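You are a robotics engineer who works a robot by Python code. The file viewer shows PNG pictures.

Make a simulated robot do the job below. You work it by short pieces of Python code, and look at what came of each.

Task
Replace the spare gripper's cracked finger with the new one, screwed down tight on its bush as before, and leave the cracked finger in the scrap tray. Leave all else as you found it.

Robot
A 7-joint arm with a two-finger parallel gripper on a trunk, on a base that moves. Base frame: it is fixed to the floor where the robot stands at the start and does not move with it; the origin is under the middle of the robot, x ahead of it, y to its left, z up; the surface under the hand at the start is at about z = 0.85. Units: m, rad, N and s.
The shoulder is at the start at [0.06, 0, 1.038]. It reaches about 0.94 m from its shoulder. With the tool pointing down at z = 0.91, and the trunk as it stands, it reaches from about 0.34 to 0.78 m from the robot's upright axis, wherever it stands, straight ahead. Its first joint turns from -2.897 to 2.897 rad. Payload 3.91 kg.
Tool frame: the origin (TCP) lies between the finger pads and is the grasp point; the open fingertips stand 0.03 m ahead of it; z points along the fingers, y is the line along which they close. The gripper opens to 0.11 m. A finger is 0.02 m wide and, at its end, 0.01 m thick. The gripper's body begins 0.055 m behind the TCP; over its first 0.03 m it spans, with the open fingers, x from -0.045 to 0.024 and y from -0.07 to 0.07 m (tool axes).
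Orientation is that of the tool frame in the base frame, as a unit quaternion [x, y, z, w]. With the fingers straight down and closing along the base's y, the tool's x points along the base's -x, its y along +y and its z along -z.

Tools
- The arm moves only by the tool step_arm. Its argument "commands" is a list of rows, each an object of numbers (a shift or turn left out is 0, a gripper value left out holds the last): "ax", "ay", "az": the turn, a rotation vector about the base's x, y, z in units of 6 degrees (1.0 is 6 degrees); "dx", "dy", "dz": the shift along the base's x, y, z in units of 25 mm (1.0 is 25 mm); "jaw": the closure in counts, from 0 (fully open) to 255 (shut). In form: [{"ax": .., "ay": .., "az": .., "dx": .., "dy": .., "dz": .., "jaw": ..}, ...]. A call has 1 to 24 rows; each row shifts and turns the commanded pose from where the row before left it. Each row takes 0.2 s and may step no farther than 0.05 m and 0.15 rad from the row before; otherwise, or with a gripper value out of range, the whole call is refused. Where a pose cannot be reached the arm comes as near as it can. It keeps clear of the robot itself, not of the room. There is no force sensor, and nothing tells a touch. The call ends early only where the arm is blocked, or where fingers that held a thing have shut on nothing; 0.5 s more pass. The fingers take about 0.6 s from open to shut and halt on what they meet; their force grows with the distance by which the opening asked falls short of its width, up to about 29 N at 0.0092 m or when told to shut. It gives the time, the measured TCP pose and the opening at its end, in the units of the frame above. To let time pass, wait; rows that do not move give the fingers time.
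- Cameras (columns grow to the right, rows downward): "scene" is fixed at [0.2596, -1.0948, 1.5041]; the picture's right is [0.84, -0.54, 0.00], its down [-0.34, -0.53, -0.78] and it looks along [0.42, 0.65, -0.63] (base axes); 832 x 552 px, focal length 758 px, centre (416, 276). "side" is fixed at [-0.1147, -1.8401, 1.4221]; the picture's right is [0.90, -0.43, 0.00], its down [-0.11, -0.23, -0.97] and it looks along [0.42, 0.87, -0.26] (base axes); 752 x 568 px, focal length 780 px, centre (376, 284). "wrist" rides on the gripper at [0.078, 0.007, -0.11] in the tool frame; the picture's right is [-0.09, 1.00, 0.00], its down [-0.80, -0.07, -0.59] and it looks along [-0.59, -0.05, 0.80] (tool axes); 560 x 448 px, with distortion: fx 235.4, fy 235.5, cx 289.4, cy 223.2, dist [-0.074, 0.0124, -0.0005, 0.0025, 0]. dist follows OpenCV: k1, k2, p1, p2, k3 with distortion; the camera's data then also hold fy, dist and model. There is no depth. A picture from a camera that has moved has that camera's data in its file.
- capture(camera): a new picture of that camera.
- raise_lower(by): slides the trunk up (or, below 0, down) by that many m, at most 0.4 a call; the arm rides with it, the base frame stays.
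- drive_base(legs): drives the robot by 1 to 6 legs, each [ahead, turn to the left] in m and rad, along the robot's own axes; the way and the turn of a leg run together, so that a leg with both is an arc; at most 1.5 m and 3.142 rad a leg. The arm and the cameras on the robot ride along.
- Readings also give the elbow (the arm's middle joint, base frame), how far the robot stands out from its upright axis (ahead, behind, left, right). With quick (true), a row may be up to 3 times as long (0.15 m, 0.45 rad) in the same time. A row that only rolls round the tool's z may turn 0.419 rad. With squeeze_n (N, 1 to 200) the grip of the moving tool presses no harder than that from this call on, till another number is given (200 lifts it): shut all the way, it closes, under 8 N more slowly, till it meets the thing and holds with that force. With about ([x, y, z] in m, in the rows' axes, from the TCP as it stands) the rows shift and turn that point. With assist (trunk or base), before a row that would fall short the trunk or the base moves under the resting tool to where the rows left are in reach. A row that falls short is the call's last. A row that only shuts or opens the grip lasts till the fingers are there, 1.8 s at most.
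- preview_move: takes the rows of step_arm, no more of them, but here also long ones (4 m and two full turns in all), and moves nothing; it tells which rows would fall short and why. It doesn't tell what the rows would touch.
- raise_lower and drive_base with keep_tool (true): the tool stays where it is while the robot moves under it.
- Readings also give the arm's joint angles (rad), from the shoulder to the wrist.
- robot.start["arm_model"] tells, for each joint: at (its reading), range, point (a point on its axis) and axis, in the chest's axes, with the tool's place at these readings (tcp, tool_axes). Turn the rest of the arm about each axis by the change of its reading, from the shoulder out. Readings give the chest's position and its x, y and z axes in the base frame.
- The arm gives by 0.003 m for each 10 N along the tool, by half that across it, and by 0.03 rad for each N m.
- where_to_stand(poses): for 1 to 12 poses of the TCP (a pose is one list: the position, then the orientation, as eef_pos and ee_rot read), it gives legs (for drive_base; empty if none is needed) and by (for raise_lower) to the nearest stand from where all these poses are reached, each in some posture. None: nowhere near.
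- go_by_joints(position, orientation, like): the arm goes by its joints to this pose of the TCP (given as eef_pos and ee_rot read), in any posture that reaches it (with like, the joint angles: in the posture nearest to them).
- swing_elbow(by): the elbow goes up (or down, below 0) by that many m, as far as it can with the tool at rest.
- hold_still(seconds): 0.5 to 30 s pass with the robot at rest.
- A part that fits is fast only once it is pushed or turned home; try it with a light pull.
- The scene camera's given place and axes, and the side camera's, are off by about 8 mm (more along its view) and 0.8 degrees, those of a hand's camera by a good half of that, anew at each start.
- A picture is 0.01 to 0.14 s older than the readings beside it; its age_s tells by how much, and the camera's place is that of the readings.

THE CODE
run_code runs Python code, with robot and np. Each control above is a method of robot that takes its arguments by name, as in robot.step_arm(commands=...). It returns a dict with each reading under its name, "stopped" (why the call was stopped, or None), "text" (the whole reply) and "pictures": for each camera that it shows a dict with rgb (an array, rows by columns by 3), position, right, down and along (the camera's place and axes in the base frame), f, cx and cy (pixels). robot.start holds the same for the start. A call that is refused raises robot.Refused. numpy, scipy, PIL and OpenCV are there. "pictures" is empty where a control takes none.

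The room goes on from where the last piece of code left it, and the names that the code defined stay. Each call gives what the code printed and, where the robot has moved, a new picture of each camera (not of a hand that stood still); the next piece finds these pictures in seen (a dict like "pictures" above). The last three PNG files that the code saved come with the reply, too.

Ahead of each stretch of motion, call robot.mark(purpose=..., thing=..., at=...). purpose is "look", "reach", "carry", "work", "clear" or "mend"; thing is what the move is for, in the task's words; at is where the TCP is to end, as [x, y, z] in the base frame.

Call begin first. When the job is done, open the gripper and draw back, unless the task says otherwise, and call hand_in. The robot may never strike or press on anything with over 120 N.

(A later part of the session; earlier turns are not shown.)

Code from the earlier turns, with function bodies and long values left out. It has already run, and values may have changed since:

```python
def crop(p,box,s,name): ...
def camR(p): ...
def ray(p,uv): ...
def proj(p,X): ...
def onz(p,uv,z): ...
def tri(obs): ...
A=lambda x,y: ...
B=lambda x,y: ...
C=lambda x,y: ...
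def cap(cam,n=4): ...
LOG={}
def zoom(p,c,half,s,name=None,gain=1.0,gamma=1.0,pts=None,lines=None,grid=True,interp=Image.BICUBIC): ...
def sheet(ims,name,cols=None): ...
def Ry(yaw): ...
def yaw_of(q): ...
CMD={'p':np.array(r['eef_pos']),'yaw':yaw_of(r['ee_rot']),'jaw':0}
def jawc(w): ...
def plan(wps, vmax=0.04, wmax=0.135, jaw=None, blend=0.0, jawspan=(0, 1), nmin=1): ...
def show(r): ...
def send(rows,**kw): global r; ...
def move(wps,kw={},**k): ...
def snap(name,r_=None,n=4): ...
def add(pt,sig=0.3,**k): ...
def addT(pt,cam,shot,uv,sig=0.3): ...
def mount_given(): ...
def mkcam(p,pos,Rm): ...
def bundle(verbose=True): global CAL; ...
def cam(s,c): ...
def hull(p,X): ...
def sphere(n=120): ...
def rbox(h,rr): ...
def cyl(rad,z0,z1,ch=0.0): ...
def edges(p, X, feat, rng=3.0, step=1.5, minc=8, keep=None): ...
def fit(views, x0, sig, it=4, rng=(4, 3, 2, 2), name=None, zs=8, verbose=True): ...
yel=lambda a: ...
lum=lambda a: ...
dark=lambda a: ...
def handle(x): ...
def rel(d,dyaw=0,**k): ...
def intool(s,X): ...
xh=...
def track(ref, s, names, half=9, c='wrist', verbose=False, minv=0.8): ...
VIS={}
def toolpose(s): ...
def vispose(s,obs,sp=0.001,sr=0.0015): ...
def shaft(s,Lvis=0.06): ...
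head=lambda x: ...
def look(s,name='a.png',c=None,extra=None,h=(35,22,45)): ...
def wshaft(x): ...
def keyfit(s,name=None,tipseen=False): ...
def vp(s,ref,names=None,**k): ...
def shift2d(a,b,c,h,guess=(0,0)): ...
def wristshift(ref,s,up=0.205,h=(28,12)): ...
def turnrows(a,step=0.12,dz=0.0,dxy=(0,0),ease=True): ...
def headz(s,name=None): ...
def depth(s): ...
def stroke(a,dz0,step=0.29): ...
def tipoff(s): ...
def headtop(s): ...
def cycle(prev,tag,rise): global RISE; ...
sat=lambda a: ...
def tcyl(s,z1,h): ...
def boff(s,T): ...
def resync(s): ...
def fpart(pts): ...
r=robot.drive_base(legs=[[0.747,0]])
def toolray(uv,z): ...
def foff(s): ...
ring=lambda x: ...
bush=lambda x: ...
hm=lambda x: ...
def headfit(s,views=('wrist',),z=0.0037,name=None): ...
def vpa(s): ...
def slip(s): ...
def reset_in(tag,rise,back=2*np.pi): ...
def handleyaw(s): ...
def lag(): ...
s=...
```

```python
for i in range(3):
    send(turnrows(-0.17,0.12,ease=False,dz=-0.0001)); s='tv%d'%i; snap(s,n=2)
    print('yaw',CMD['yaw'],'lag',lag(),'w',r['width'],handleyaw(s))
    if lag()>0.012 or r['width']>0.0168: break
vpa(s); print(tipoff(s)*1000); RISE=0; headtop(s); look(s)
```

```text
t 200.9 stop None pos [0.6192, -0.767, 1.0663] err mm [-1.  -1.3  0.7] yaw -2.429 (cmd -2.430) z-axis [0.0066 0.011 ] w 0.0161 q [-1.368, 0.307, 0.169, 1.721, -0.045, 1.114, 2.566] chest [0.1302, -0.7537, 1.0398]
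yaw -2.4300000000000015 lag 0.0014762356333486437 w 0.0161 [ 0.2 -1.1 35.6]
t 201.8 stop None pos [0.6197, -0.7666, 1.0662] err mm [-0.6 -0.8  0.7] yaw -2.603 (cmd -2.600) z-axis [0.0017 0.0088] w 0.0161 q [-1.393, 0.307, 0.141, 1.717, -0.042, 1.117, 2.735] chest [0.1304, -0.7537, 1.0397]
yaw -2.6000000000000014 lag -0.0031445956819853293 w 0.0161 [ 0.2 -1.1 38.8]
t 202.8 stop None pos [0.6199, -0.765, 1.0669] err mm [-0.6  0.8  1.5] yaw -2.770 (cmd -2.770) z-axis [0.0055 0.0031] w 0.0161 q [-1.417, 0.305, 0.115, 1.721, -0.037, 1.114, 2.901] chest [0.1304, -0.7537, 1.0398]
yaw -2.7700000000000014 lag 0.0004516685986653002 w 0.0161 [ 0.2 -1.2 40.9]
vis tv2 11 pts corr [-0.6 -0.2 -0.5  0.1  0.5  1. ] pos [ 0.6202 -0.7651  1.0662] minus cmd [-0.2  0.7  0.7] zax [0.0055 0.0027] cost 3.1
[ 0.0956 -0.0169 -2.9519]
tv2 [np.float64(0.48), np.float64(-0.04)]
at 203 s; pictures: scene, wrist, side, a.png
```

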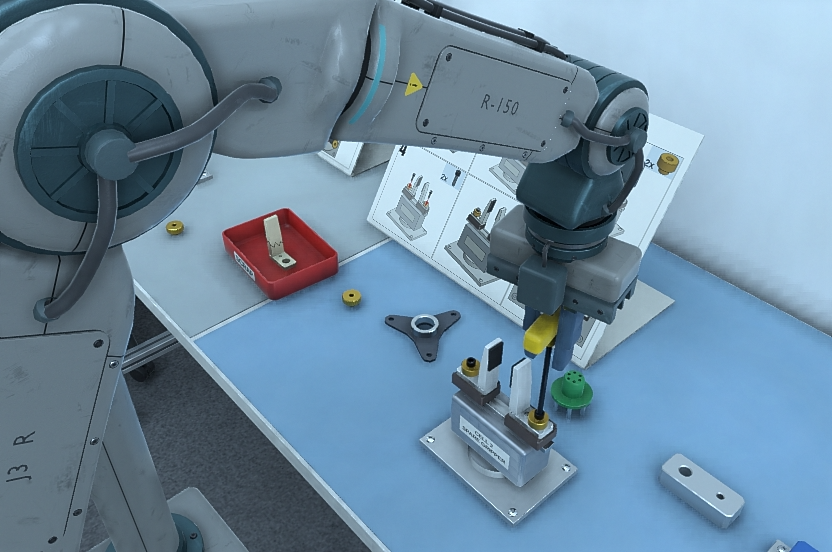

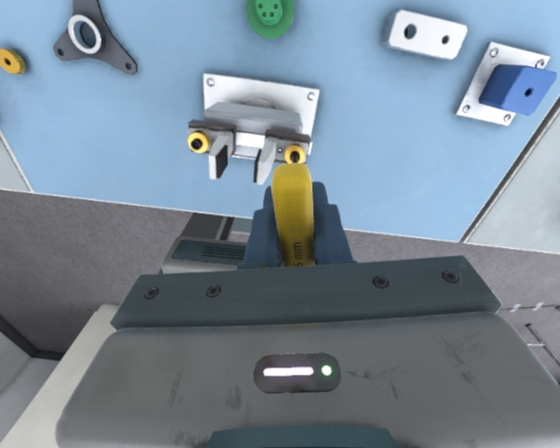

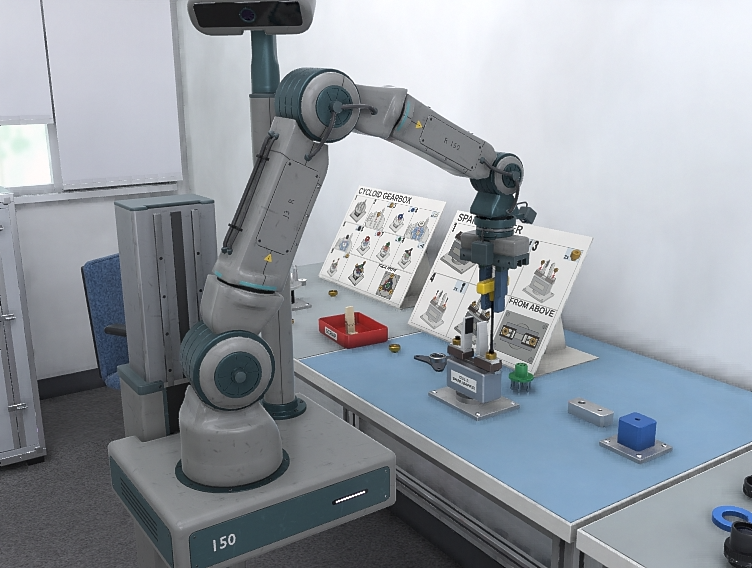

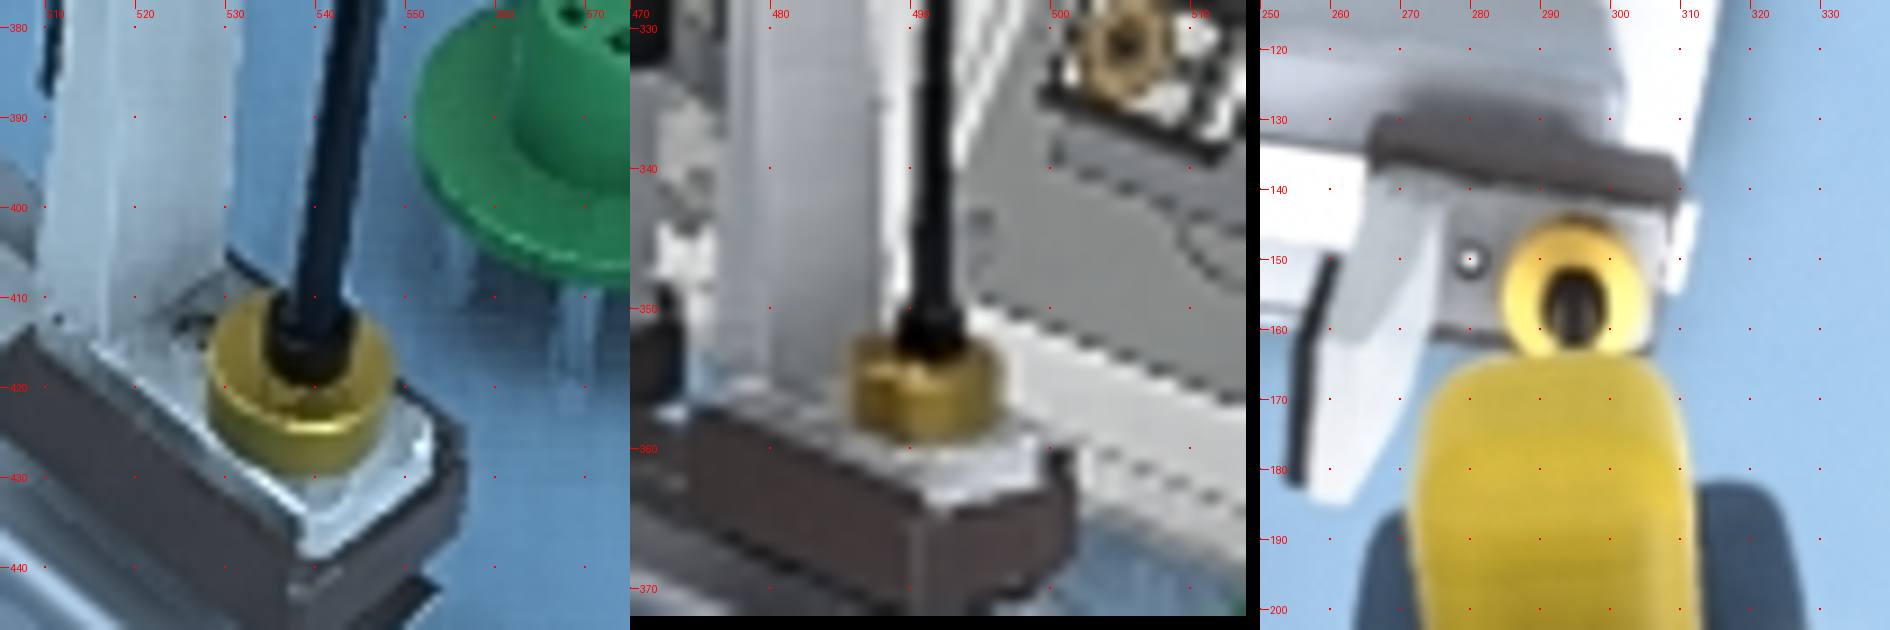

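```python
for s in LOG:
    try:
        L=LOG[s]; rr=L['r']; y=yaw_of(rr['ee_rot']); c=float(L['cmd']['yaw'])
        print(s, 't',rr.get('time'), 'cmd %.3f'%c,'lag %.4f'%((y-c+np.pi)%(2*np.pi)-np.pi),'w',rr['width'],'z',rr['eef_pos'][2], np.round(tipoff(s)*1000,1) if s in VIS else '')
    except Exception as e: print(s,e)
```

```text
start 'cmd'
turned 'cmd'
driven 'cmd'
w1 t 17.9 cmd -0.600 lag -0.0030 w 0.1099 z 1.082 
k1 t 20.0 cmd -1.424 lag 0.0005 w 0.0448 z 1.0368 
k2 t 21.4 cmd -1.424 lag 0.0005 w 0.0448 z 0.965 
k3 t 22.0 cmd -1.424 lag 0.0005 w 0.0267 z 0.9655 [ 123.9 -226.6 -105.5]
k4 t 22.6 cmd -1.424 lag 0.0005 w 0.0161 z 0.966 [ 124.3 -226.9 -104.5]
k5 t 23.9 cmd -1.424 lag 0.0005 w 0.0161 z 1.0384 
u1 t 26.7 cmd -2.720 lag 0.0058 w 0.0161 z 1.077 
u2 t 27.4 cmd -2.720 lag 0.0058 w 0.0161 z 1.0718 [1.7 0.6 3.3]
u3 t 28.1 cmd -2.720 lag 0.0058 w 0.0161 z 1.0694 [0.9 0.5 1.1]
u4_0 t 29.4 cmd -2.450 lag 0.0025 w 0.0161 z 1.0667 [ 1.   0.7 -1.1]
u5 t 31.2 cmd -1.750 lag 0.0050 w 0.0161 z 1.0662 [ 0.6  1.2 -2.1]
u6 t 35.0 cmd 0.600 lag 0.0055 w 0.0161 z 1.0672 [-1.2 -0.1 -1.1]
u7 t 38.8 cmd 2.950 lag 0.0034 w 0.0161 z 1.069 [ 1.2 -0.4 -0.1]
u8 t 40.5 cmd 3.600 lag 0.0015 w 0.0161 z 1.067 [ 1.2  0.6 -0.5]
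u9 t 45.1 cmd -2.723 lag 0.0070 w 0.0161 z 1.0732 [1.2 0.5 3.9]
v1 t 45.8 cmd -2.723 lag 0.0046 w 0.0161 z 1.0676 [ 1.1  0.4 -0.6]
v2 t 50.9 cmd 3.600 lag 0.0058 w 0.0161 z 1.0703 [1.3 0.4 0.7]
v3 t 55.3 cmd -2.723 lag 0.0046 w 0.0161 z 1.0745 [1.6 0.9 6.2]
x1 t 56.0 cmd -2.723 lag 0.0046 w 0.0161 z 1.0688 [0.9 0.5 0.4]
x2 t 61.1 cmd 3.600 lag 0.0058 w 0.0161 z 1.0692 [1.2 0.5 1.6]
x3 t 65.6 cmd -2.723 lag 0.0046 w 0.0161 z 1.0761 [0.9 1.3 7.4]
y1 t 66.2 cmd -2.723 lag 0.0066 w 0.0161 z 1.0711 [1.  0.4 1.7]
y2 t 71.2 cmd 3.600 lag -0.0005 w 0.0161 z 1.0707 [1.3 0.3 2.5]
y3 t 75.1 cmd -1.430 lag 0.0021 w 0.0161 z 1.0783 [1.6 0.1 8.9]
y4 t 76.5 cmd -2.723 lag 0.0005 w 0.0161 z 1.0776 [1.6 0.  9. ]
z1 t 77.2 cmd -2.723 lag 0.0025 w 0.0161 z 1.0713 [1.  0.3 2.6]
z2 t 82.2 cmd 3.600 lag -0.0024 w 0.0161 z 1.0724 [0.9 0.5 2.7]
z3 t 86.2 cmd -1.430 lag -0.0035 w 0.0161 z 1.0763 [0.7 0.1 8.4]
kr1 t 88.5 cmd -1.424 lag 0.0005 w 0.0161 z 1.0123 [ 124.8 -226.3  -56.6]
kr2 t 89.2 cmd -1.424 lag 0.0018 w 0.0161 z 1.0005 [ 124.  -226.2  -68.3]
kr3 t 90.3 cmd -1.424 lag 0.0017 w 0.0161 z 0.9652 [ 124.  -226.5 -104.4]
kr4 t 92.6 cmd -1.424 lag 0.0033 w 0.0403 z 1.0346 
b1 t 97.7 cmd 1.714 lag -0.0016 w 0.0403 z 1.0029 [  1.1   0.4 -65.7]
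b2 t 98.7 cmd 1.714 lag -0.0016 w 0.0304 z 0.9813 [ -1.4   0.3 -88.2]
b3 t 100.0 cmd 1.714 lag -0.0031 w 0.0187 z 0.9812 [ -1.8   0.2 -88.1]
b4 t 101.3 cmd 1.714 lag -0.0016 w 0.0187 z 0.9921 [ -2.5   1.2 -77.2]
b5 t 102.1 cmd 1.714 lag -0.0016 w 0.0187 z 1.0155 [ -2.5  -0.3 -53.4]
b6 t 104.5 cmd 1.714 lag -0.0016 w 0.0187 z 0.9218 [ 131.   -84.3 -147.6]
b7 t 105.3 cmd 1.714 lag -0.0016 w 0.0187 z 0.9118 [ 133.5  -86.  -157.5]
b8 t 106.2 cmd 1.714 lag -0.0016 w 0.0187 z 0.903 [ 132.   -84.5 -165.5]
b9 t 106.8 cmd 1.714 lag -0.0016 w 0.0404 z 0.9027 
f1 t 109.3 cmd 1.714 lag -0.0016 w 0.0404 z 1.0103 [ -5.5  26.4 -58.5]
f2 t 110.2 cmd 1.714 lag -0.0031 w 0.0303 z 0.9921 [ -4.1  28.1 -75.5]
f3 t 110.8 cmd 1.714 lag -0.0031 w 0.0186 z 0.9921 [ -4.1  28.1 -75.5]
f4 t 111.9 cmd 1.714 lag -0.0031 w 0.0186 z 1.0045 [ -4.4  28.  -63.8]
f5 t 113.3 cmd 1.714 lag -0.0031 w 0.0186 z 1.0824 [-4.3 28.  13.7]
t1 t 115.9 cmd 1.715 lag 0.0001 w 0.0186 z 1.0822 
t2 t 117.9 cmd 1.715 lag 0.0030 w 0.0186 z 0.9126 
t3 t 118.6 cmd 1.715 lag 0.0001 w 0.0186 z 0.9056 
t4 t 120.9 cmd 1.415 lag 0.0056 w 0.0403 z 1.0289 
n0 t 123.0 cmd 1.422 lag -0.0012 w 0.0403 z 1.0288 
n1 t 126.3 cmd -0.120 lag -0.0001 w 0.0358 z 0.961 
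n2 t 127.7 cmd -0.132 lag -0.0001 w 0.0299 z 0.9031 
n3 t 128.6 cmd -0.132 lag -0.0001 w 0.019 z 0.9024 
n4 t 132.7 cmd 1.714 lag -0.0031 w 0.019 z 1.0838 
m0 t 136.7 cmd 1.730 lag -0.0002 w 0.019 z 1.0847 [ 6.3 22.4 15.5]
m1 t 138.2 cmd 1.712 lag 0.0032 w 0.019 z 1.0027 [ -4.5  27.4 -66.1]
m2 t 139.3 cmd 1.712 lag 0.0032 w 0.019 z 0.9943 [ -4.   27.1 -73.8]
m3 t 139.9 cmd 1.712 lag 0.0032 w 0.019 z 0.9945 [ -3.9  26.8 -74.4]
m4 t 140.8 cmd 1.712 lag 0.0032 w 0.0399 z 0.9942 [ -3.3  27.6 -74.9]
g1 t 143.4 cmd 1.712 lag 0.0017 w 0.0337 z 0.9233 [ 133.4  -84.4 -146.8]
g2 t 144.4 cmd 1.712 lag 0.0017 w 0.0292 z 0.9037 [ 132.3  -83.5 -165.3]
g3 t 144.9 cmd 1.712 lag 0.0017 w 0.0186 z 0.9037 [ 131.9  -83.3 -165.2]
g4 t 147.9 cmd 1.712 lag 0.0004 w 0.0186 z 0.9982 [  0.9   0.3 -72. ]
g5 t 148.9 cmd 1.712 lag 0.0004 w 0.0186 z 0.9899 [ -0.1   0.9 -79.1]
g6 t 149.9 cmd 1.712 lag 0.0004 w 0.0186 z 0.9846 [ -0.5   0.8 -84.6]
g7 t 150.5 cmd 1.712 lag 0.0004 w 0.0186 z 0.9807 [ -0.6   1.1 -87.7]
g8 t 151.2 cmd 1.712 lag 0.0004 w 0.0403 z 0.9797 [ -1.    0.7 -88.5]
h1 t 154.1 cmd 1.712 lag 0.0005 w 0.0403 z 1.0261 [ 122.7 -227.8  -44.3]
h2 t 155.4 cmd 1.712 lag 0.0005 w 0.0282 z 0.9625 [ 123.  -227.1 -105.7]
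h3 t 156.0 cmd 1.712 lag 0.0005 w 0.0161 z 0.9652 [ 123.6 -228.2 -105.2]
h4 t 157.2 cmd 1.712 lag 0.0005 w 0.0161 z 1.0411 [ 124.  -228.   -28.9]
p0 t 160.7 cmd 3.560 lag 0.0046 w 0.0161 z 1.0792 [-0.6  1.   9.9]
p1 t 161.2 cmd 3.560 lag 0.0046 w 0.0161 z 1.0744 [ 0.5 -0.4  5.7]
p2 t 161.8 cmd 3.560 lag 0.0027 w 0.0161 z 1.0727 [ 0.2 -0.3  3.3]
p3_0 t 162.8 cmd 3.260 lag -0.0023 w 0.0161 z 1.0686 [ 0.2 -0.3  0.9]
p4 t 167.5 cmd -2.720 lag 0.0014 w 0.0161 z 1.0696 [ 0.  -0.3  0.2]
q0 t 172.0 cmd 3.603 lag 0.0007 w 0.0161 z 1.077 [ 0.3 -0.9  7.4]
q1 t 172.7 cmd 3.603 lag -0.0036 w 0.0161 z 1.0689 [-0.  -0.2  0.1]
q2 t 178.0 cmd -2.720 lag 0.0038 w 0.0161 z 1.068 [ 0.2  0.4 -0.9]
s0 t 182.4 cmd 3.603 lag -0.0036 w 0.0161 z 1.0732 [-0.5 -0.5  3.8]
s1 t 183.1 cmd 3.603 lag -0.0036 w 0.0161 z 1.0677 [ 0.3  0.2 -0.3]
s2_ t 188.1 cmd -2.720 lag 0.0058 w 0.0161 z 1.0672 [ 0.1  0.3 -1.5]
tt0 t 192.5 cmd 3.603 lag 0.0026 w 0.0161 z 1.075 [0.4 0.7 5.9]
tt1 t 193.1 cmd 3.603 lag -0.0017 w 0.0161 z 1.0668 [ 0.4  0.2 -2. ]
tt2 t 197.4 cmd -1.300 lag -0.0042 w 0.0161 z 1.0659 [-0.5  0.6 -2.9]
tu0 t 198.1 cmd -1.540 lag -0.0025 w 0.0161 z 1.0659 
tu1 t 198.8 cmd -1.780 lag -0.0006 w 0.0161 z 1.0662 
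tu2 t 199.5 cmd -2.020 lag -0.0044 w 0.0161 z 1.0661 
tu3 t 200.2 cmd -2.260 lag -0.0035 w 0.0161 z 1.0661 [ 0.2  0.1 -2.6]
tv0 t 200.9 cmd -2.430 lag 0.0015 w 0.0161 z 1.0663 
tv1 t 201.8 cmd -2.600 lag -0.0031 w 0.0161 z 1.0662 
tv2 t 202.8 cmd -2.770 lag 0.0005 w 0.0161 z 1.0669 [ 0.1 -0.  -3. ]
at 203 s; pictures: none, as the robot has not moved
```

```python
robot.mark(purpose='work',thing="new finger's screw",at=[0.620,-0.7655,1.066])
ok=reset_in('tw',0.0,back=5*np.pi/3); print(ok); slip('tw1'); look('tw1')
```

```text
t 207.0 stop None pos [0.6197, -0.767, 1.0707] err mm [-0.8 -1.2 -1.2] yaw 2.505 (cmd 2.506) z-axis [0.0038 0.0051] w 0.0161 q [-0.689, 0.517, 1.122, 1.707, -0.49, 1.225, -1.988] chest [0.1304, -0.7537, 1.0397]
vis tw0 7 pts corr [ 1.3  0.1  0.8  0.5 -0.5  0.3] pos [ 0.6218 -0.7664  1.0714] minus cmd [ 1.3 -0.6 -0.5] zax [0.0057 0.0043] cost 6.7
tip [ 1.1777 -0.2962  2.3317]
t 207.8 stop None pos [0.6197, -0.7663, 1.0667] err mm [ 0.  -0.5  0.1] yaw 2.505 (cmd 2.506) z-axis [0.0044 0.007 ] w 0.0161 q [-0.689, 0.518, 1.119, 1.721, -0.494, 1.211, -1.983] chest [0.1304, -0.7536, 1.0398]
vis tw1 7 pts corr [ 1.1 -0.2 -0.2  0.  -0.1 -0.6] pos [ 0.6209 -0.7662  1.0665] minus cmd [ 1.2 -0.4 -0. ] zax [0.0062 0.0059] cost 5.6
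tip [ 0.3344  0.0617 -2.5762]
True
handle in hand [-0.1262  0.4933]
at 208 s; pictures: scene, wrist, side, a.png
```

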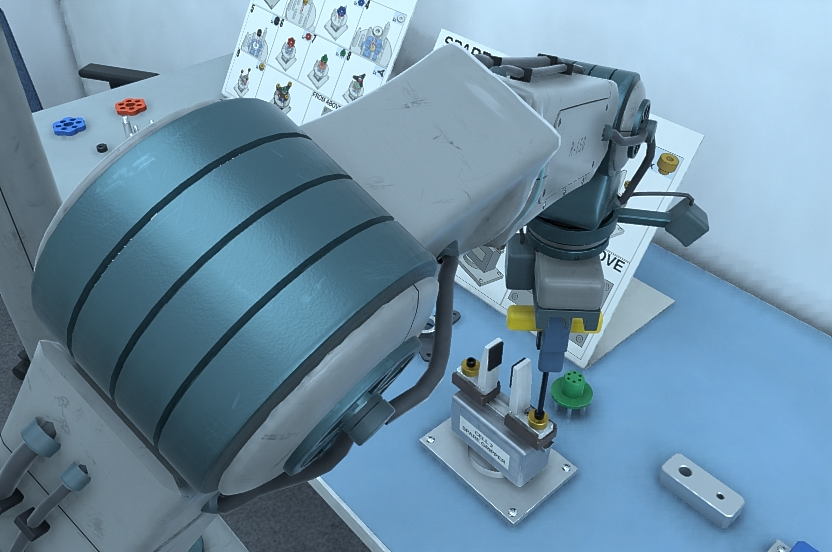

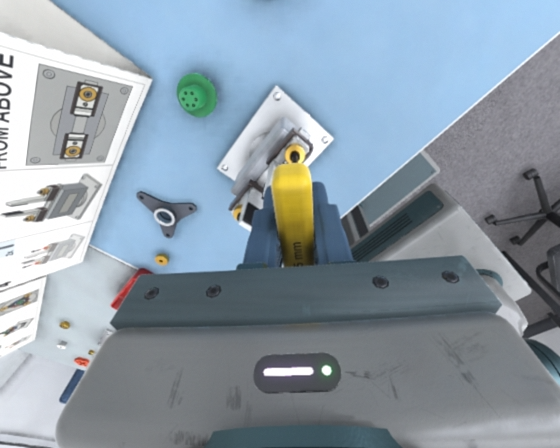

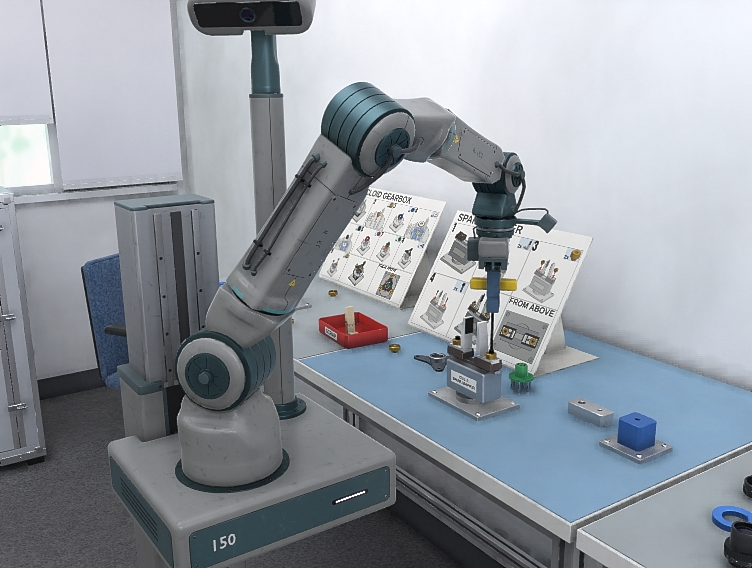

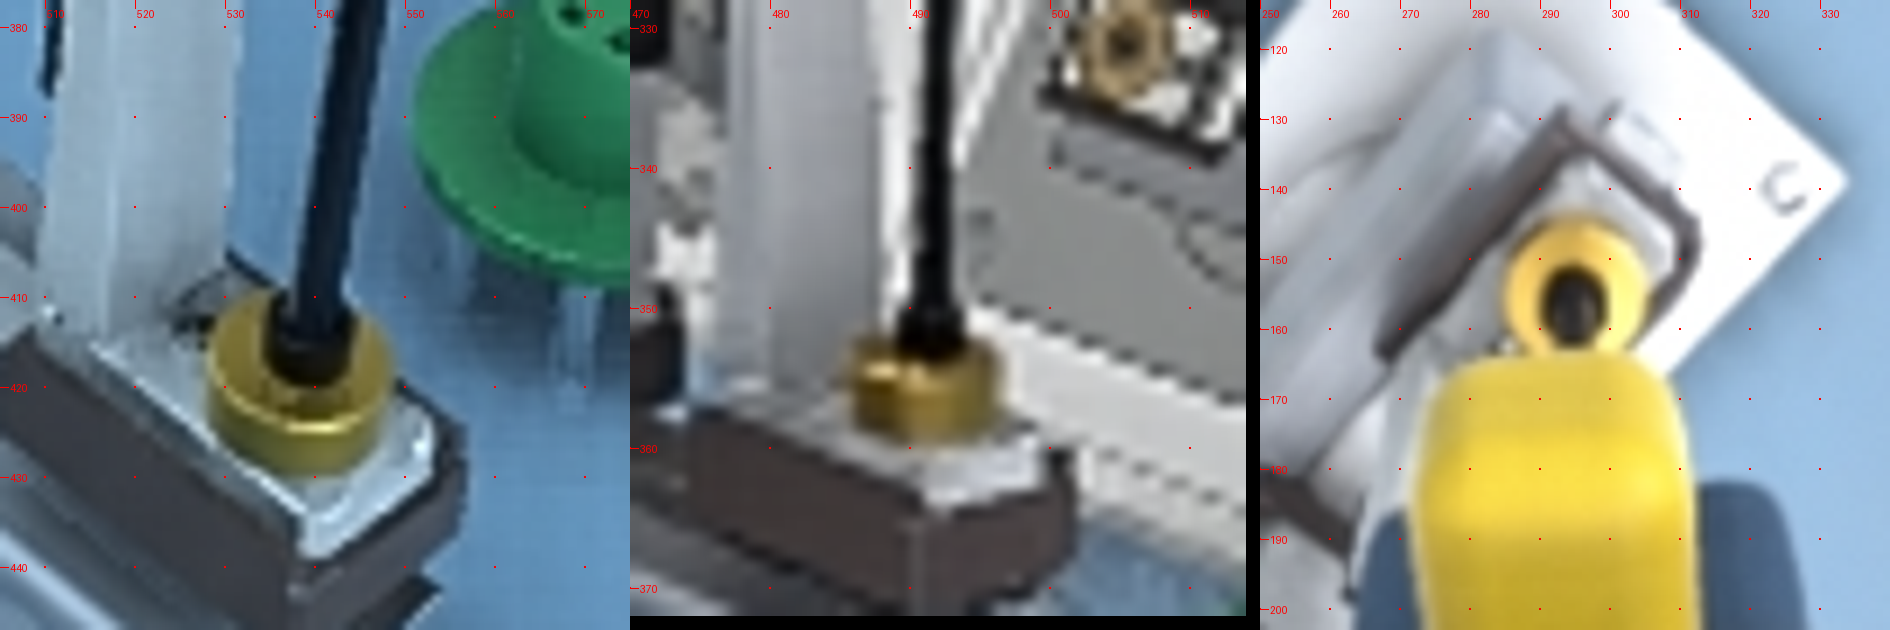

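```python
print(handleyaw('tw1'))
for i in range(4):
    send(turnrows(-0.24,0.12,ease=False,dz=-0.0002 if i<2 else 0)); s='tx%d'%i; snap(s,n=2)
    hy=handleyaw(s); print('yaw',CMD['yaw'],'lag',lag(),'w',r['width'],hy)
    if lag()>0.012 or r['width']>0.0166 or abs(hy[2]-35)>25: break
vpa(s); print(tipoff(s)*1000); RISE=0; headtop(s); look(s)
```

```text
[ 0.1 -1.  37.5]
t 208.5 stop None pos [0.6194, -0.7663, 1.0663] err mm [-0.2 -0.3 -0.1] yaw 2.271 (cmd 2.266) z-axis [0.008  0.0029] w 0.0161 q [-0.719, 0.489, 1.063, 1.723, -0.457, 1.194, -1.78] chest [0.1303, -0.7537, 1.0398]
yaw 2.265987755982987 lag 0.004633816518834877 w 0.0161 [ 0.2 -1.1 39.7]
t 209.3 stop None pos [0.6191, -0.7663, 1.0666] err mm [-0.5 -0.1  0.4] yaw 2.027 (cmd 2.026) z-axis [0.011  0.0026] w 0.0161 q [-0.752, 0.461, 1.004, 1.726, -0.419, 1.176, -1.569] chest [0.1302, -0.7535, 1.0397]
yaw 2.0259877559829866 lag 0.0011472858158634303 w 0.0161 [ 0.2 -0.9 32.4]
t 210.0 stop None pos [0.619, -0.7659, 1.0665] err mm [-0.4  0.5  0.3] yaw 1.786 (cmd 1.786) z-axis [ 0.0075 -0.0035] w 0.0161 q [-0.792, 0.438, 0.944, 1.724, -0.389, 1.169, -1.351] chest [0.1306, -0.7537, 1.0397]
yaw 1.7859877559829864 lag 0.00017194888517613194 w 0.0161 [ 0.3 -1.  35.8]
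t 210.8 stop None pos [0.6191, -0.7658, 1.0665] err mm [-0.2  0.8  0.3] yaw 1.554 (cmd 1.546) z-axis [ 0.0056 -0.0057] w 0.0161 q [-0.831, 0.422, 0.89, 1.721, -0.361, 1.164, -1.143] chest [0.1303, -0.7538, 1.0397]
yaw 1.5459877559829862 lag 0.007819851016926727 w 0.0161 [ 0.3 -1.  36. ]
vis tx3 6 pts corr [ 0.4  0.3 -0.1 -0.8 -0.8  0.5] pos [ 0.62   -0.7656  1.0658] minus cmd [ 0.7  1.  -0.4] zax [ 0.0063 -0.0069] cost 6.1
[-0.1384  0.1742 -3.3077]
tx3 [np.float64(0.4), np.float64(-0.22)]
at 211 s; pictures: scene, wrist, side, a.png
```

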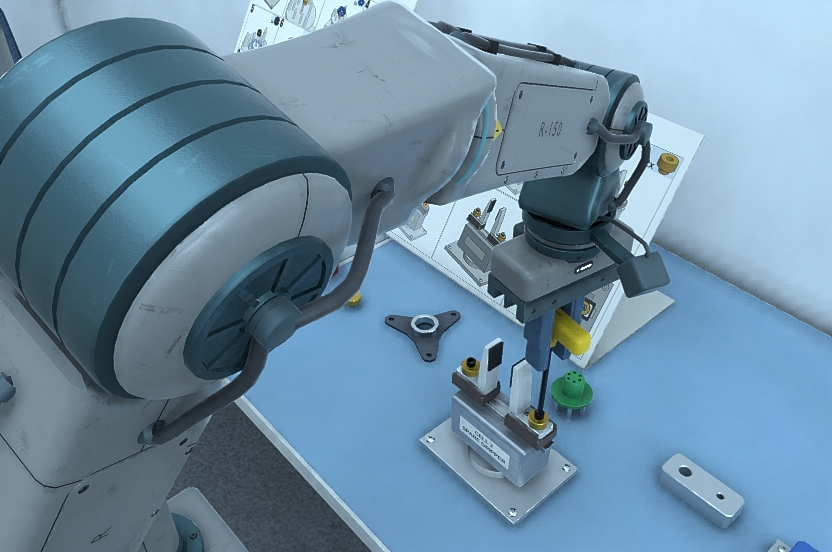

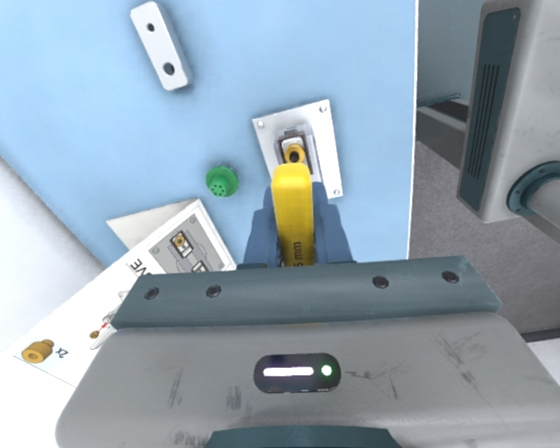

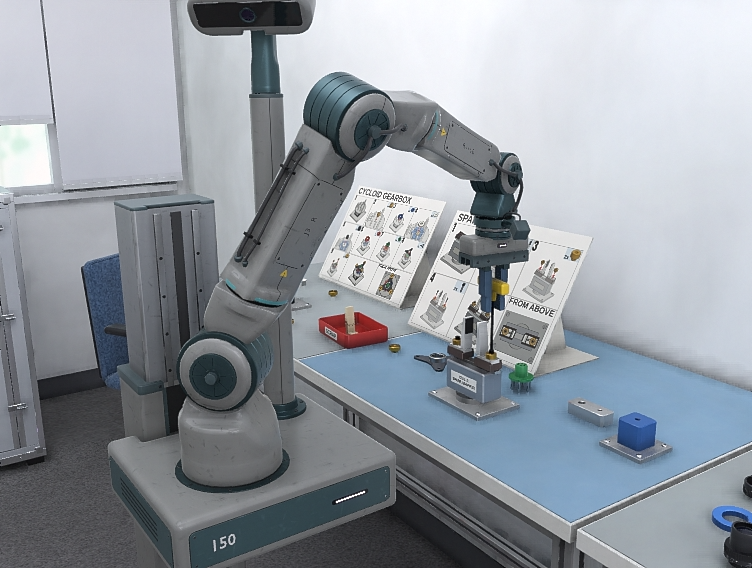

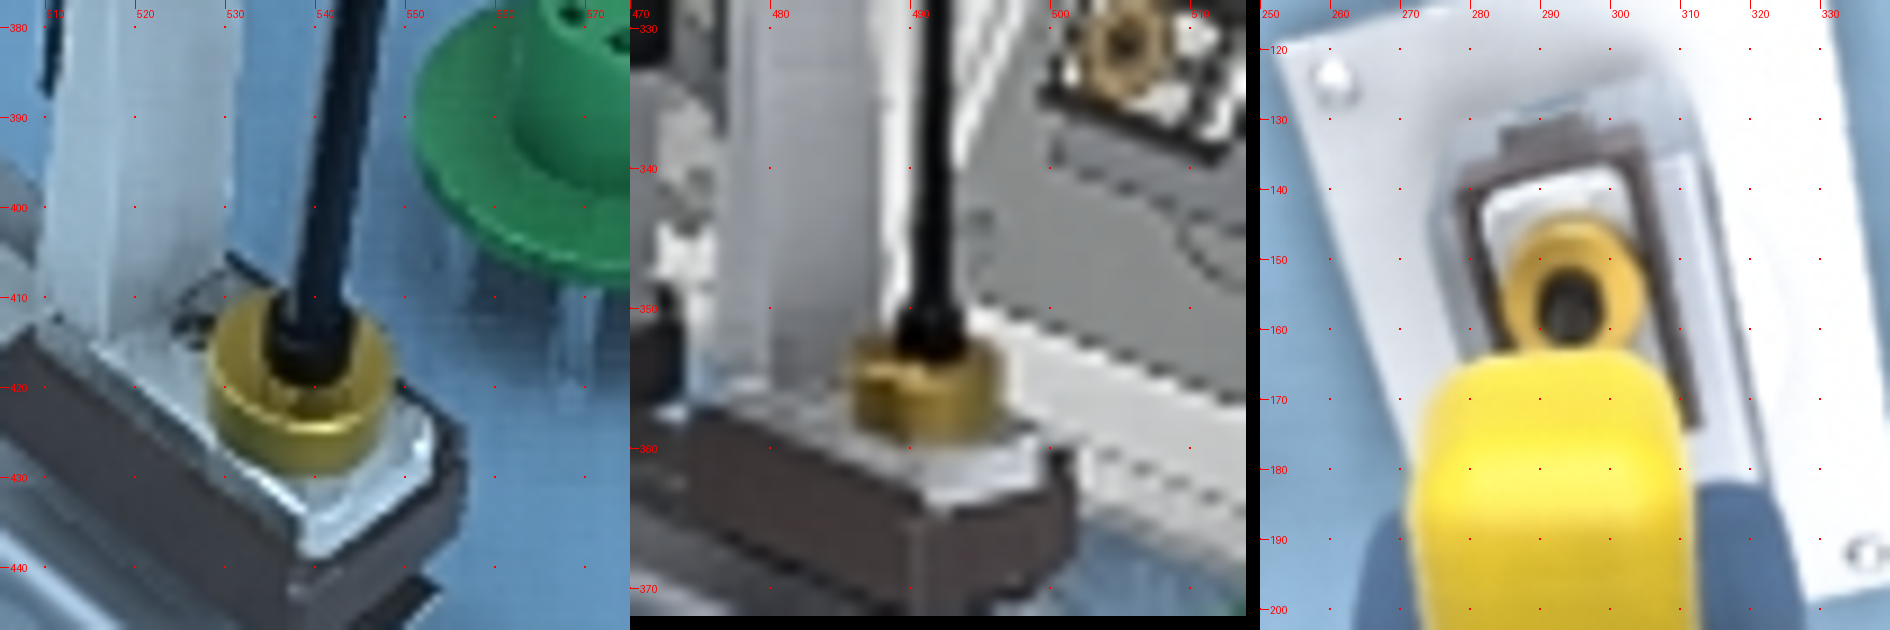

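```python
for i in range(4):
    send(turnrows(-0.16,0.12,ease=False)); s='ty%d'%i; snap(s,n=2)
    hy=handleyaw(s); print('yaw',CMD['yaw'],'lag',lag(),'w',r['width'],hy)
    if lag()>0.014 or r['width']>0.0166 or abs(hy[2]-35)>25: break
vpa(s); print(tipoff(s)*1000); RISE=0; headtop(s); look(s)
```

```text
t 211.7 stop None pos [0.6188, -0.7658, 1.0664] err mm [-0.3  0.9  0.2] yaw 1.391 (cmd 1.386) z-axis [ 0.0067 -0.0049] w 0.0161 q [-0.852, 0.408, 0.853, 1.724, -0.34, 1.157, -0.998] chest [0.1305, -0.7537, 1.0397]
yaw 1.385987755982986 lag 0.0050113796406696665 w 0.0161 [ 0.2 -0.9 27.3]
t 212.5 stop None pos [0.6187, -0.7664, 1.0664] err mm [-0.3  0.3  0.2] yaw 1.233 (cmd 1.226) z-axis [0.0061 0.0018] w 0.0161 q [-0.869, 0.398, 0.822, 1.726, -0.316, 1.148, -0.864] chest [0.1305, -0.7535, 1.0397]
yaw 1.225987755982986 lag 0.0066156569250281905 w 0.0161 [ 0.2 -0.9 28.1]
t 213.2 stop None pos [0.6182, -0.7659, 1.0665] err mm [-0.6  0.9  0.3] yaw 1.075 (cmd 1.066) z-axis [ 0.0082 -0.0021] w 0.0161 q [-0.895, 0.386, 0.787, 1.73, -0.302, 1.143, -0.714] chest [0.1305, -0.7537, 1.0398]
yaw 1.0659877559829858 lag 0.009028919990917927 w 0.0161 [ 0.3 -1.  26.9]
t 213.8 stop None pos [0.6184, -0.7659, 1.0665] err mm [-0.3  0.9  0.3] yaw 0.918 (cmd 0.906) z-axis [ 0.0054 -0.0018] w 0.0161 q [-0.92, 0.379, 0.754, 1.726, -0.284, 1.143, -0.574] chest [0.1307, -0.7536, 1.0397]
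yaw 0.9059877559829859 lag 0.012363837462662453 w 0.0161 [ 0.3 -0.9 22.4]
vis ty3 10 pts corr [-0.4 -0.1  0.1 -0.3 -0.4  2.3] pos [ 0.6187 -0.7665  1.0657] minus cmd [ 0.   0.3 -0.4] zax [ 0.0061 -0.002 ] cost 12.6
[-0.8851 -0.0013 -3.3628]
ty3 [np.float64(0.26), np.float64(-0.23)]
at 214 s; pictures: scene, wrist, side, a.png
```

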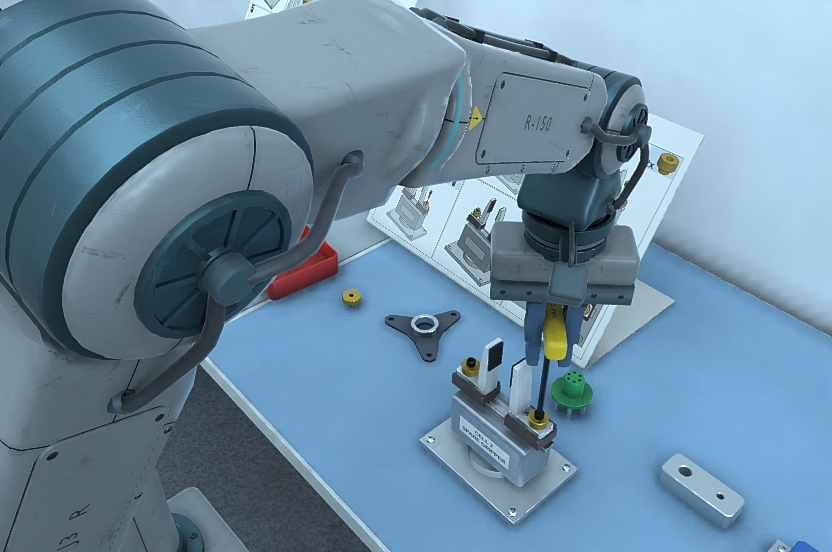

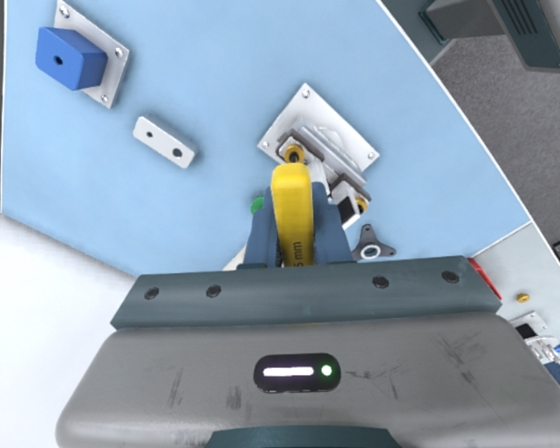

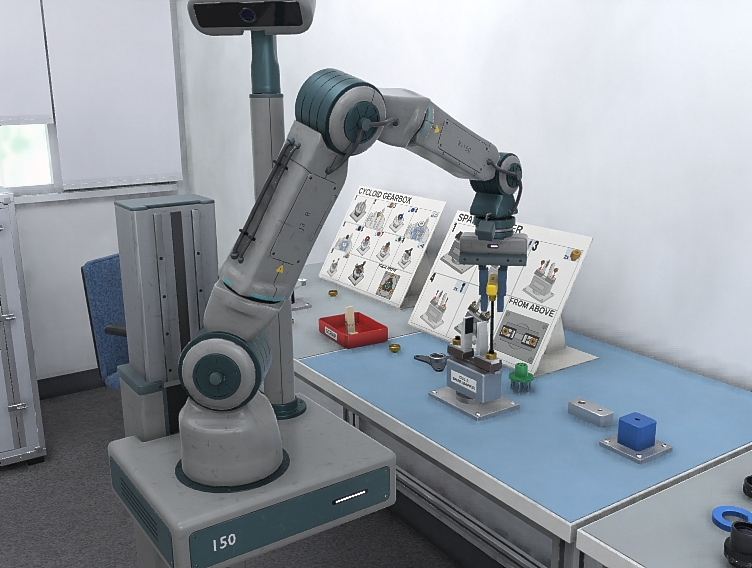

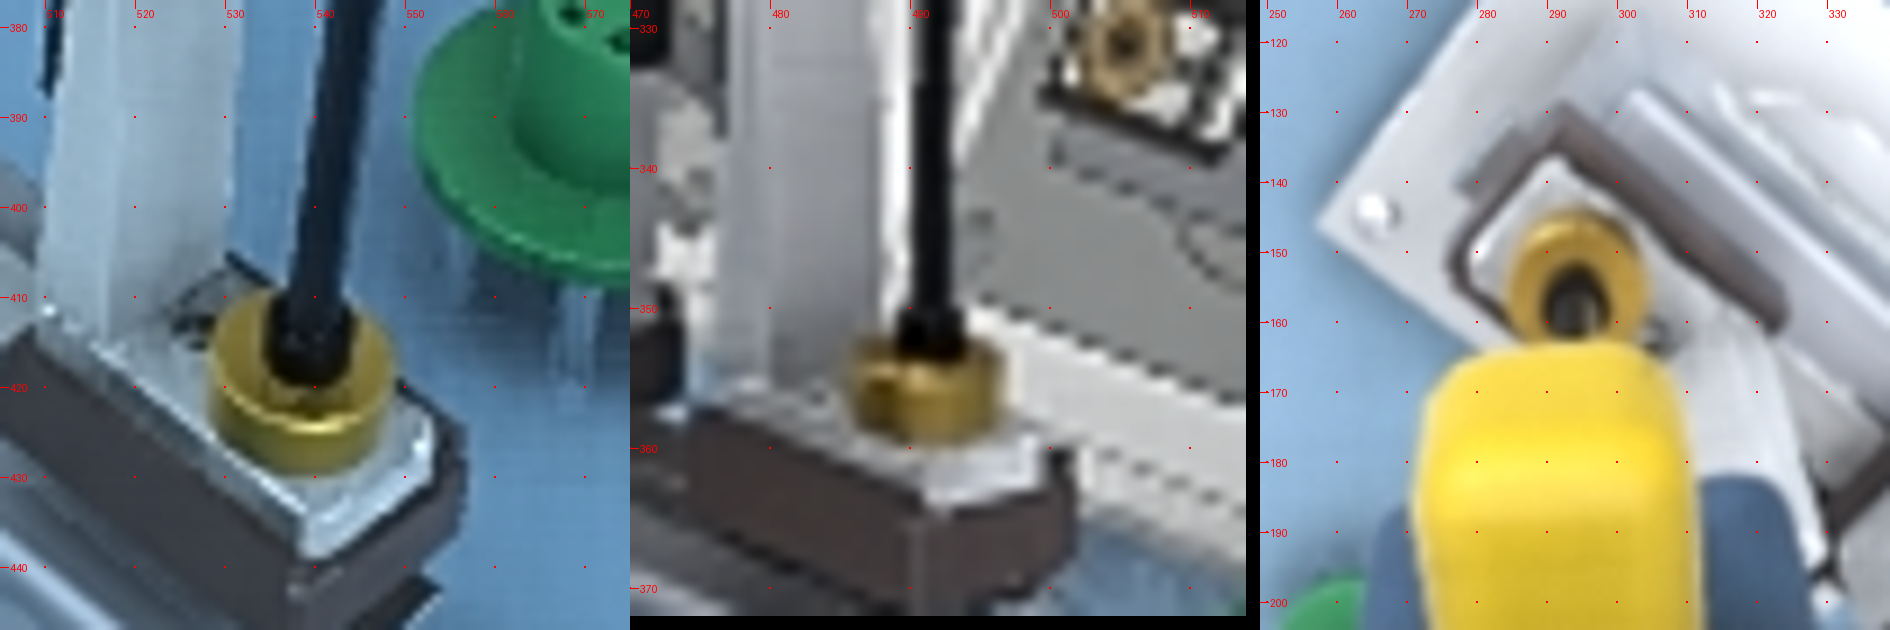

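```python
for i in range(4):
    send(turnrows(-0.12,0.12,ease=False,dxy=(0.0002,0))); s='tz%d'%i; snap(s,n=2)
    hy=handleyaw(s); print('yaw',CMD['yaw'],'lag',lag(),'w',r['width'],hy)
    if lag()>0.025 or r['width']>0.0166 or abs(hy[2]-35)>45: break
vpa(s); print(tipoff(s)*1000); RISE=0; headtop(s); look(s)
```

```text
t 214.5 stop None pos [0.6185, -0.7661, 1.0664] err mm [-0.2  0.7  0.2] yaw 0.790 (cmd 0.786) z-axis [ 0.0026 -0.0011] w 0.0161 q [-0.939, 0.375, 0.728, 1.724, -0.272, 1.143, -0.457] chest [0.1306, -0.7535, 1.0397]
yaw 0.7859877559829859 lag 0.004365061953419236 w 0.0161 [ 0.3 -1.  24.1]
t 215.2 stop None pos [0.6187, -0.766, 1.0664] err mm [-0.1  0.8  0.2] yaw 0.674 (cmd 0.666) z-axis [ 0.0007 -0.0019] w 0.0166 q [-0.958, 0.372, 0.703, 1.721, -0.262, 1.145, -0.351] chest [0.1305, -0.7535, 1.0398]
yaw 0.6659877559829859 lag 0.00849349430596913 w 0.0166 [ 0.3 -1.  23.1]
t 215.7 stop None pos [0.6187, -0.766, 1.0664] err mm [-0.2  0.7  0.2] yaw 0.557 (cmd 0.546) z-axis [-0.0014 -0.0025] w 0.0166 q [-0.972, 0.367, 0.681, 1.721, -0.251, 1.143, -0.244] chest [0.1306, -0.7534, 1.0397]
yaw 0.5459877559829859 lag 0.011434378883687035 w 0.0166 [ 0.3 -1.1 25.9]
t 216.2 stop None pos [0.6188, -0.7662, 1.066] err mm [-0.2  0.5 -0.2] yaw 0.438 (cmd 0.426) z-axis [-0.002  -0.0004] w 0.0166 q [-0.993, 0.365, 0.656, 1.717, -0.243, 1.145, -0.131] chest [0.1305, -0.7536, 1.0397]
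yaw 0.4259877559829859 lag 0.011567526436453868 w 0.0166 [ 0.2 -1.2 28. ]
vis tz3 7 pts corr [ 0.4 -0.6 -0.1 -0.2 -0.5  1.3] pos [ 0.6192 -0.7663  1.0657] minus cmd [ 0.2  0.4 -0.4] zax [-0.0029 -0.0018] cost 4.4
[-0.8042  0.0574 -3.3718]
tz3 [np.float64(0.51), np.float64(-0.23)]
at 216 s; pictures: scene, wrist, side, a.png
```

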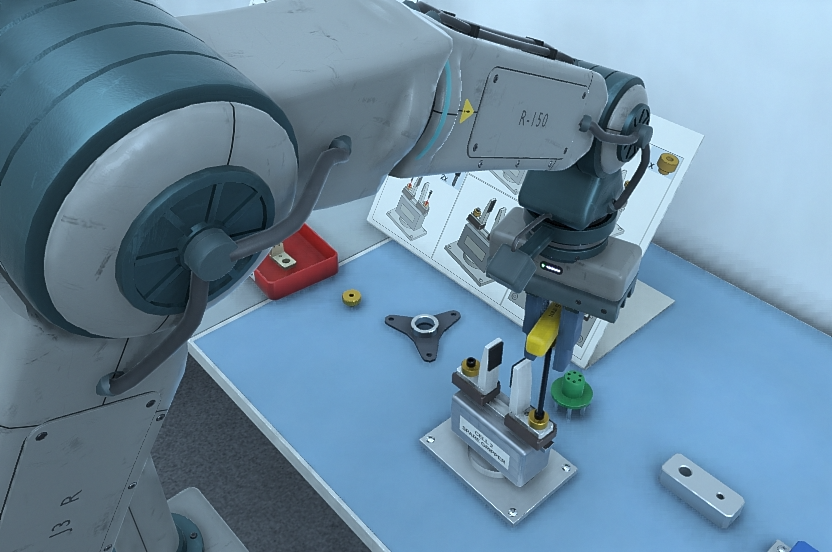

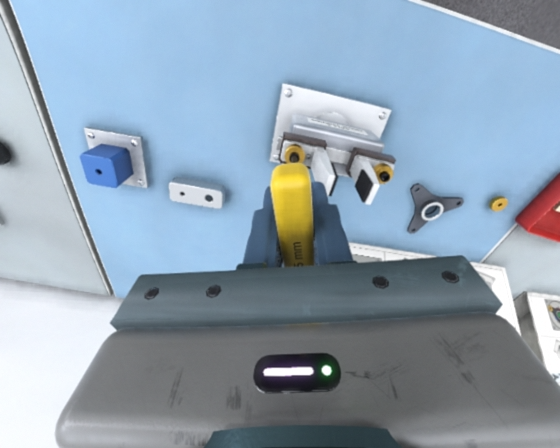

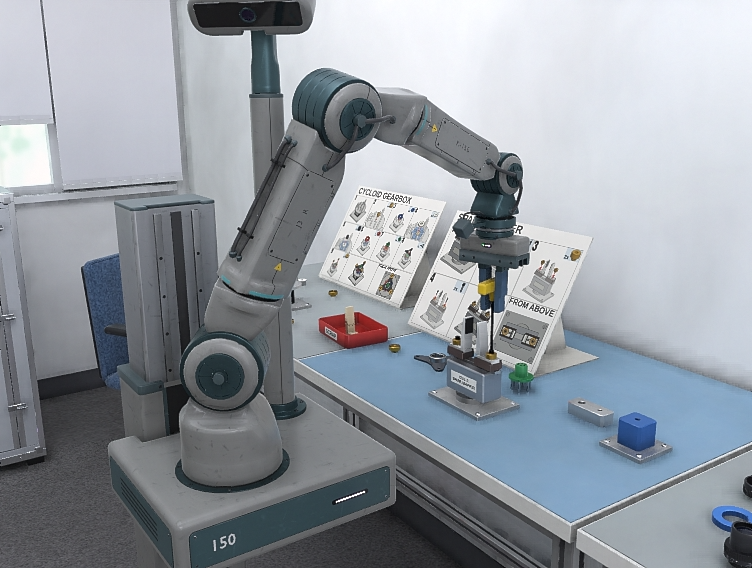

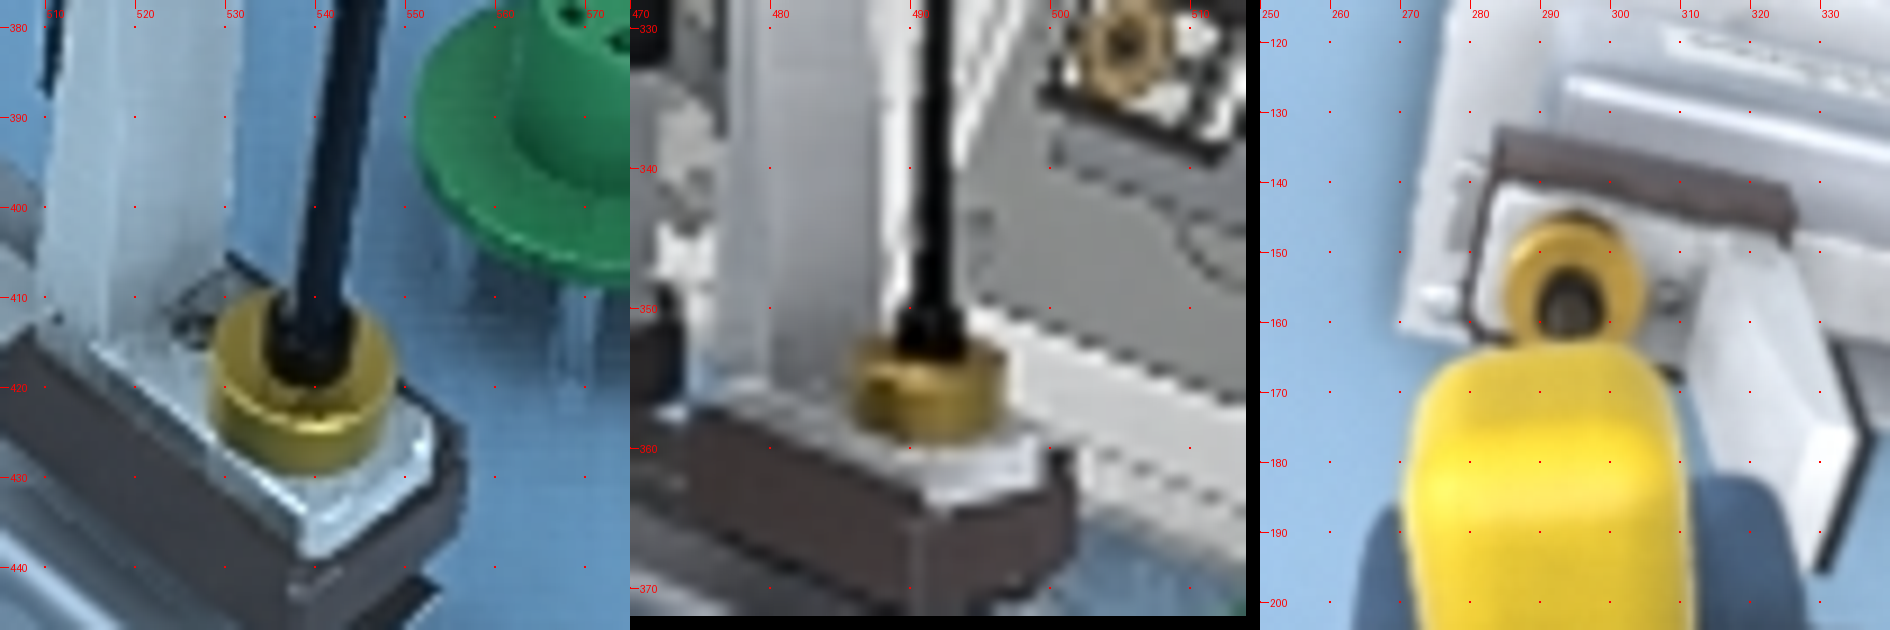

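```python
from scipy import ndimage as ndi
names=['tt1','tt2','tu0','tu1','tu2','tu3','tv0','tv1','tv2','tw0','tw1','tx0','tx1','tx2','tx3','ty0','ty1','ty2','ty3','tz0','tz1','tz2','tz3']
def edgepos(a,rows,c0,c1,sgn):
    o=[]
    for y in rows:
        p=a[y,c0:c1]; g=np.diff(p)*sgn; k=np.argmax(g); lo=max(0,k-2); hi=min(len(g),k+3); w=np.clip(g[lo:hi],0,None)
        o.append(c0+0.5+(w*np.arange(lo,hi)).sum()/w.sum())
    return np.mean(o)
def twist(s):
    im=LOG[s]['wrist']['rgb'].astype(float); yv=(im[...,0]+im[...,1])/2-im[...,2]
    a=[edgepos(yv,range(185,205),262,284,1),edgepos(yv,range(185,205),302,322,-1),edgepos(yv,range(245,262),270,292,1),edgepos(yv,range(245,262),304,324,-1)]
    return np.array([(a[0]+a[1])/2,(a[2]+a[3])/2])
for s in names:
    L=LOG[s]; c=float(L['cmd']['yaw']); y=yaw_of(L['r']['ee_rot']); t=twist(s)
    print(s,'%.2f'%c,'lag %.4f'%((y-c+np.pi)%(2*np.pi)-np.pi),np.round(t,2),round(t[0]-t[1],2))
for s in ['k5','u1','u2','u3','u4_0','u5','u6','u7','u8','u9']:
    t=twist(s); print(s,np.round(t,2),round(t[0]-t[1],2))
RISE=0
for s in ['u2','u3','u4_0']+names: headtop(s)
```

```text
tt1 3.60 lag -0.0017 [291.96 297.79] -5.83
tt2 -1.30 lag -0.0042 [291.64 296.97] -5.33
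tu0 -1.54 lag -0.0025 [291.66 297.13] -5.47
tu1 -1.78 lag -0.0006 [291.69 297.3 ] -5.6
tu2 -2.02 lag -0.0044 [291.7  297.34] -5.64
tu3 -2.26 lag -0.0035 [291.76 297.76] -6.0
tv0 -2.43 lag 0.0015 [291.79 297.76] -5.98
tv1 -2.60 lag -0.0031 [291.91 297.85] -5.95
tv2 -2.77 lag 0.0005 [291.96 297.72] -5.76
tw0 2.51 lag -0.0009 [291.99 297.42] -5.43
tw1 2.51 lag -0.0009 [291.99 297.39] -5.39
tx0 2.27 lag 0.0046 [291.95 297.6 ] -5.65
tx1 2.03 lag 0.0011 [291.92 297.64] -5.71
tx2 1.79 lag 0.0002 [291.82 297.78] -5.95
tx3 1.55 lag 0.0078 [291.79 297.83] -6.04
ty0 1.39 lag 0.0050 [291.78 297.04] -5.26
ty1 1.23 lag 0.0066 [291.76 297.33] -5.57
ty2 1.07 lag 0.0090 [291.53 296.34] -4.81
ty3 0.91 lag 0.0124 [291.44 294.91] -3.47
tz0 0.79 lag 0.0044 [291.31 295.46] -4.14
tz1 0.67 lag 0.0085 [291.28 294.93] -3.65
tz2 0.55 lag 0.0114 [291.24 295.48] -4.23
tz3 0.43 lag 0.0116 [291.12 296.17] -5.06
k5 [292.08 297.05] -4.96
u1 [292.21 297.92] -5.71
u2 [292.19 297.93] -5.74
u3 [292.22 297.95] -5.74
u4_0 [292.09 297.77] -5.68
u5 [292.02 297.34] -5.32
u6 [292.1  295.06] -2.96
u7 [292.28 297.49] -5.21
u8 [292.18 297.76] -5.59
u9 [292.11 297.92] -5.8
u2 [np.float64(0.32), np.float64(-0.02)]
u3 [np.float64(0.42), np.float64(0.01)]
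u4_0 [np.float64(0.36), np.float64(0.05)]
tt1 [np.float64(0.0), np.float64(0.0)]
tt2 [np.float64(0.56), np.float64(-0.07)]
tu0 [np.float64(0.66), np.float64(-0.15)]
tu1 [np.float64(0.51), np.float64(-0.13)]
tu2 [np.float64(0.46), np.float64(-0.13)]
tu3 [np.float64(0.5), np.float64(-0.09)]
tv0 [np.float64(0.46), np.float64(-0.08)]
tv1 [np.float64(0.58), np.float64(-0.09)]
tv2 [np.float64(0.48), np.float64(-0.04)]
tw0 [np.float64(0.31), np.float64(-0.09)]
tw1 [np.float64(0.46), np.float64(-0.11)]
tx0 [np.float64(0.35), np.float64(0.01)]
tx1 [np.float64(0.38), np.float64(-0.02)]
tx2 [np.float64(0.34), np.float64(-0.14)]
tx3 [np.float64(0.4), np.float64(-0.22)]
ty0 [np.float64(0.2), np.float64(-0.19)]
ty1 [np.float64(0.17), np.float64(-0.26)]
ty2 [np.float64(0.21), np.float64(-0.27)]
ty3 [np.float64(0.26), np.float64(-0.23)]
tz0 [np.float64(0.37), np.float64(-0.31)]
tz1 [np.float64(0.34), np.float64(-0.26)]
tz2 [np.float64(0.38), np.float64(-0.3)]
tz3 [np.float64(0.51), np.float64(-0.23)]
at 216 s; pictures: none, as the robot has not moved
```

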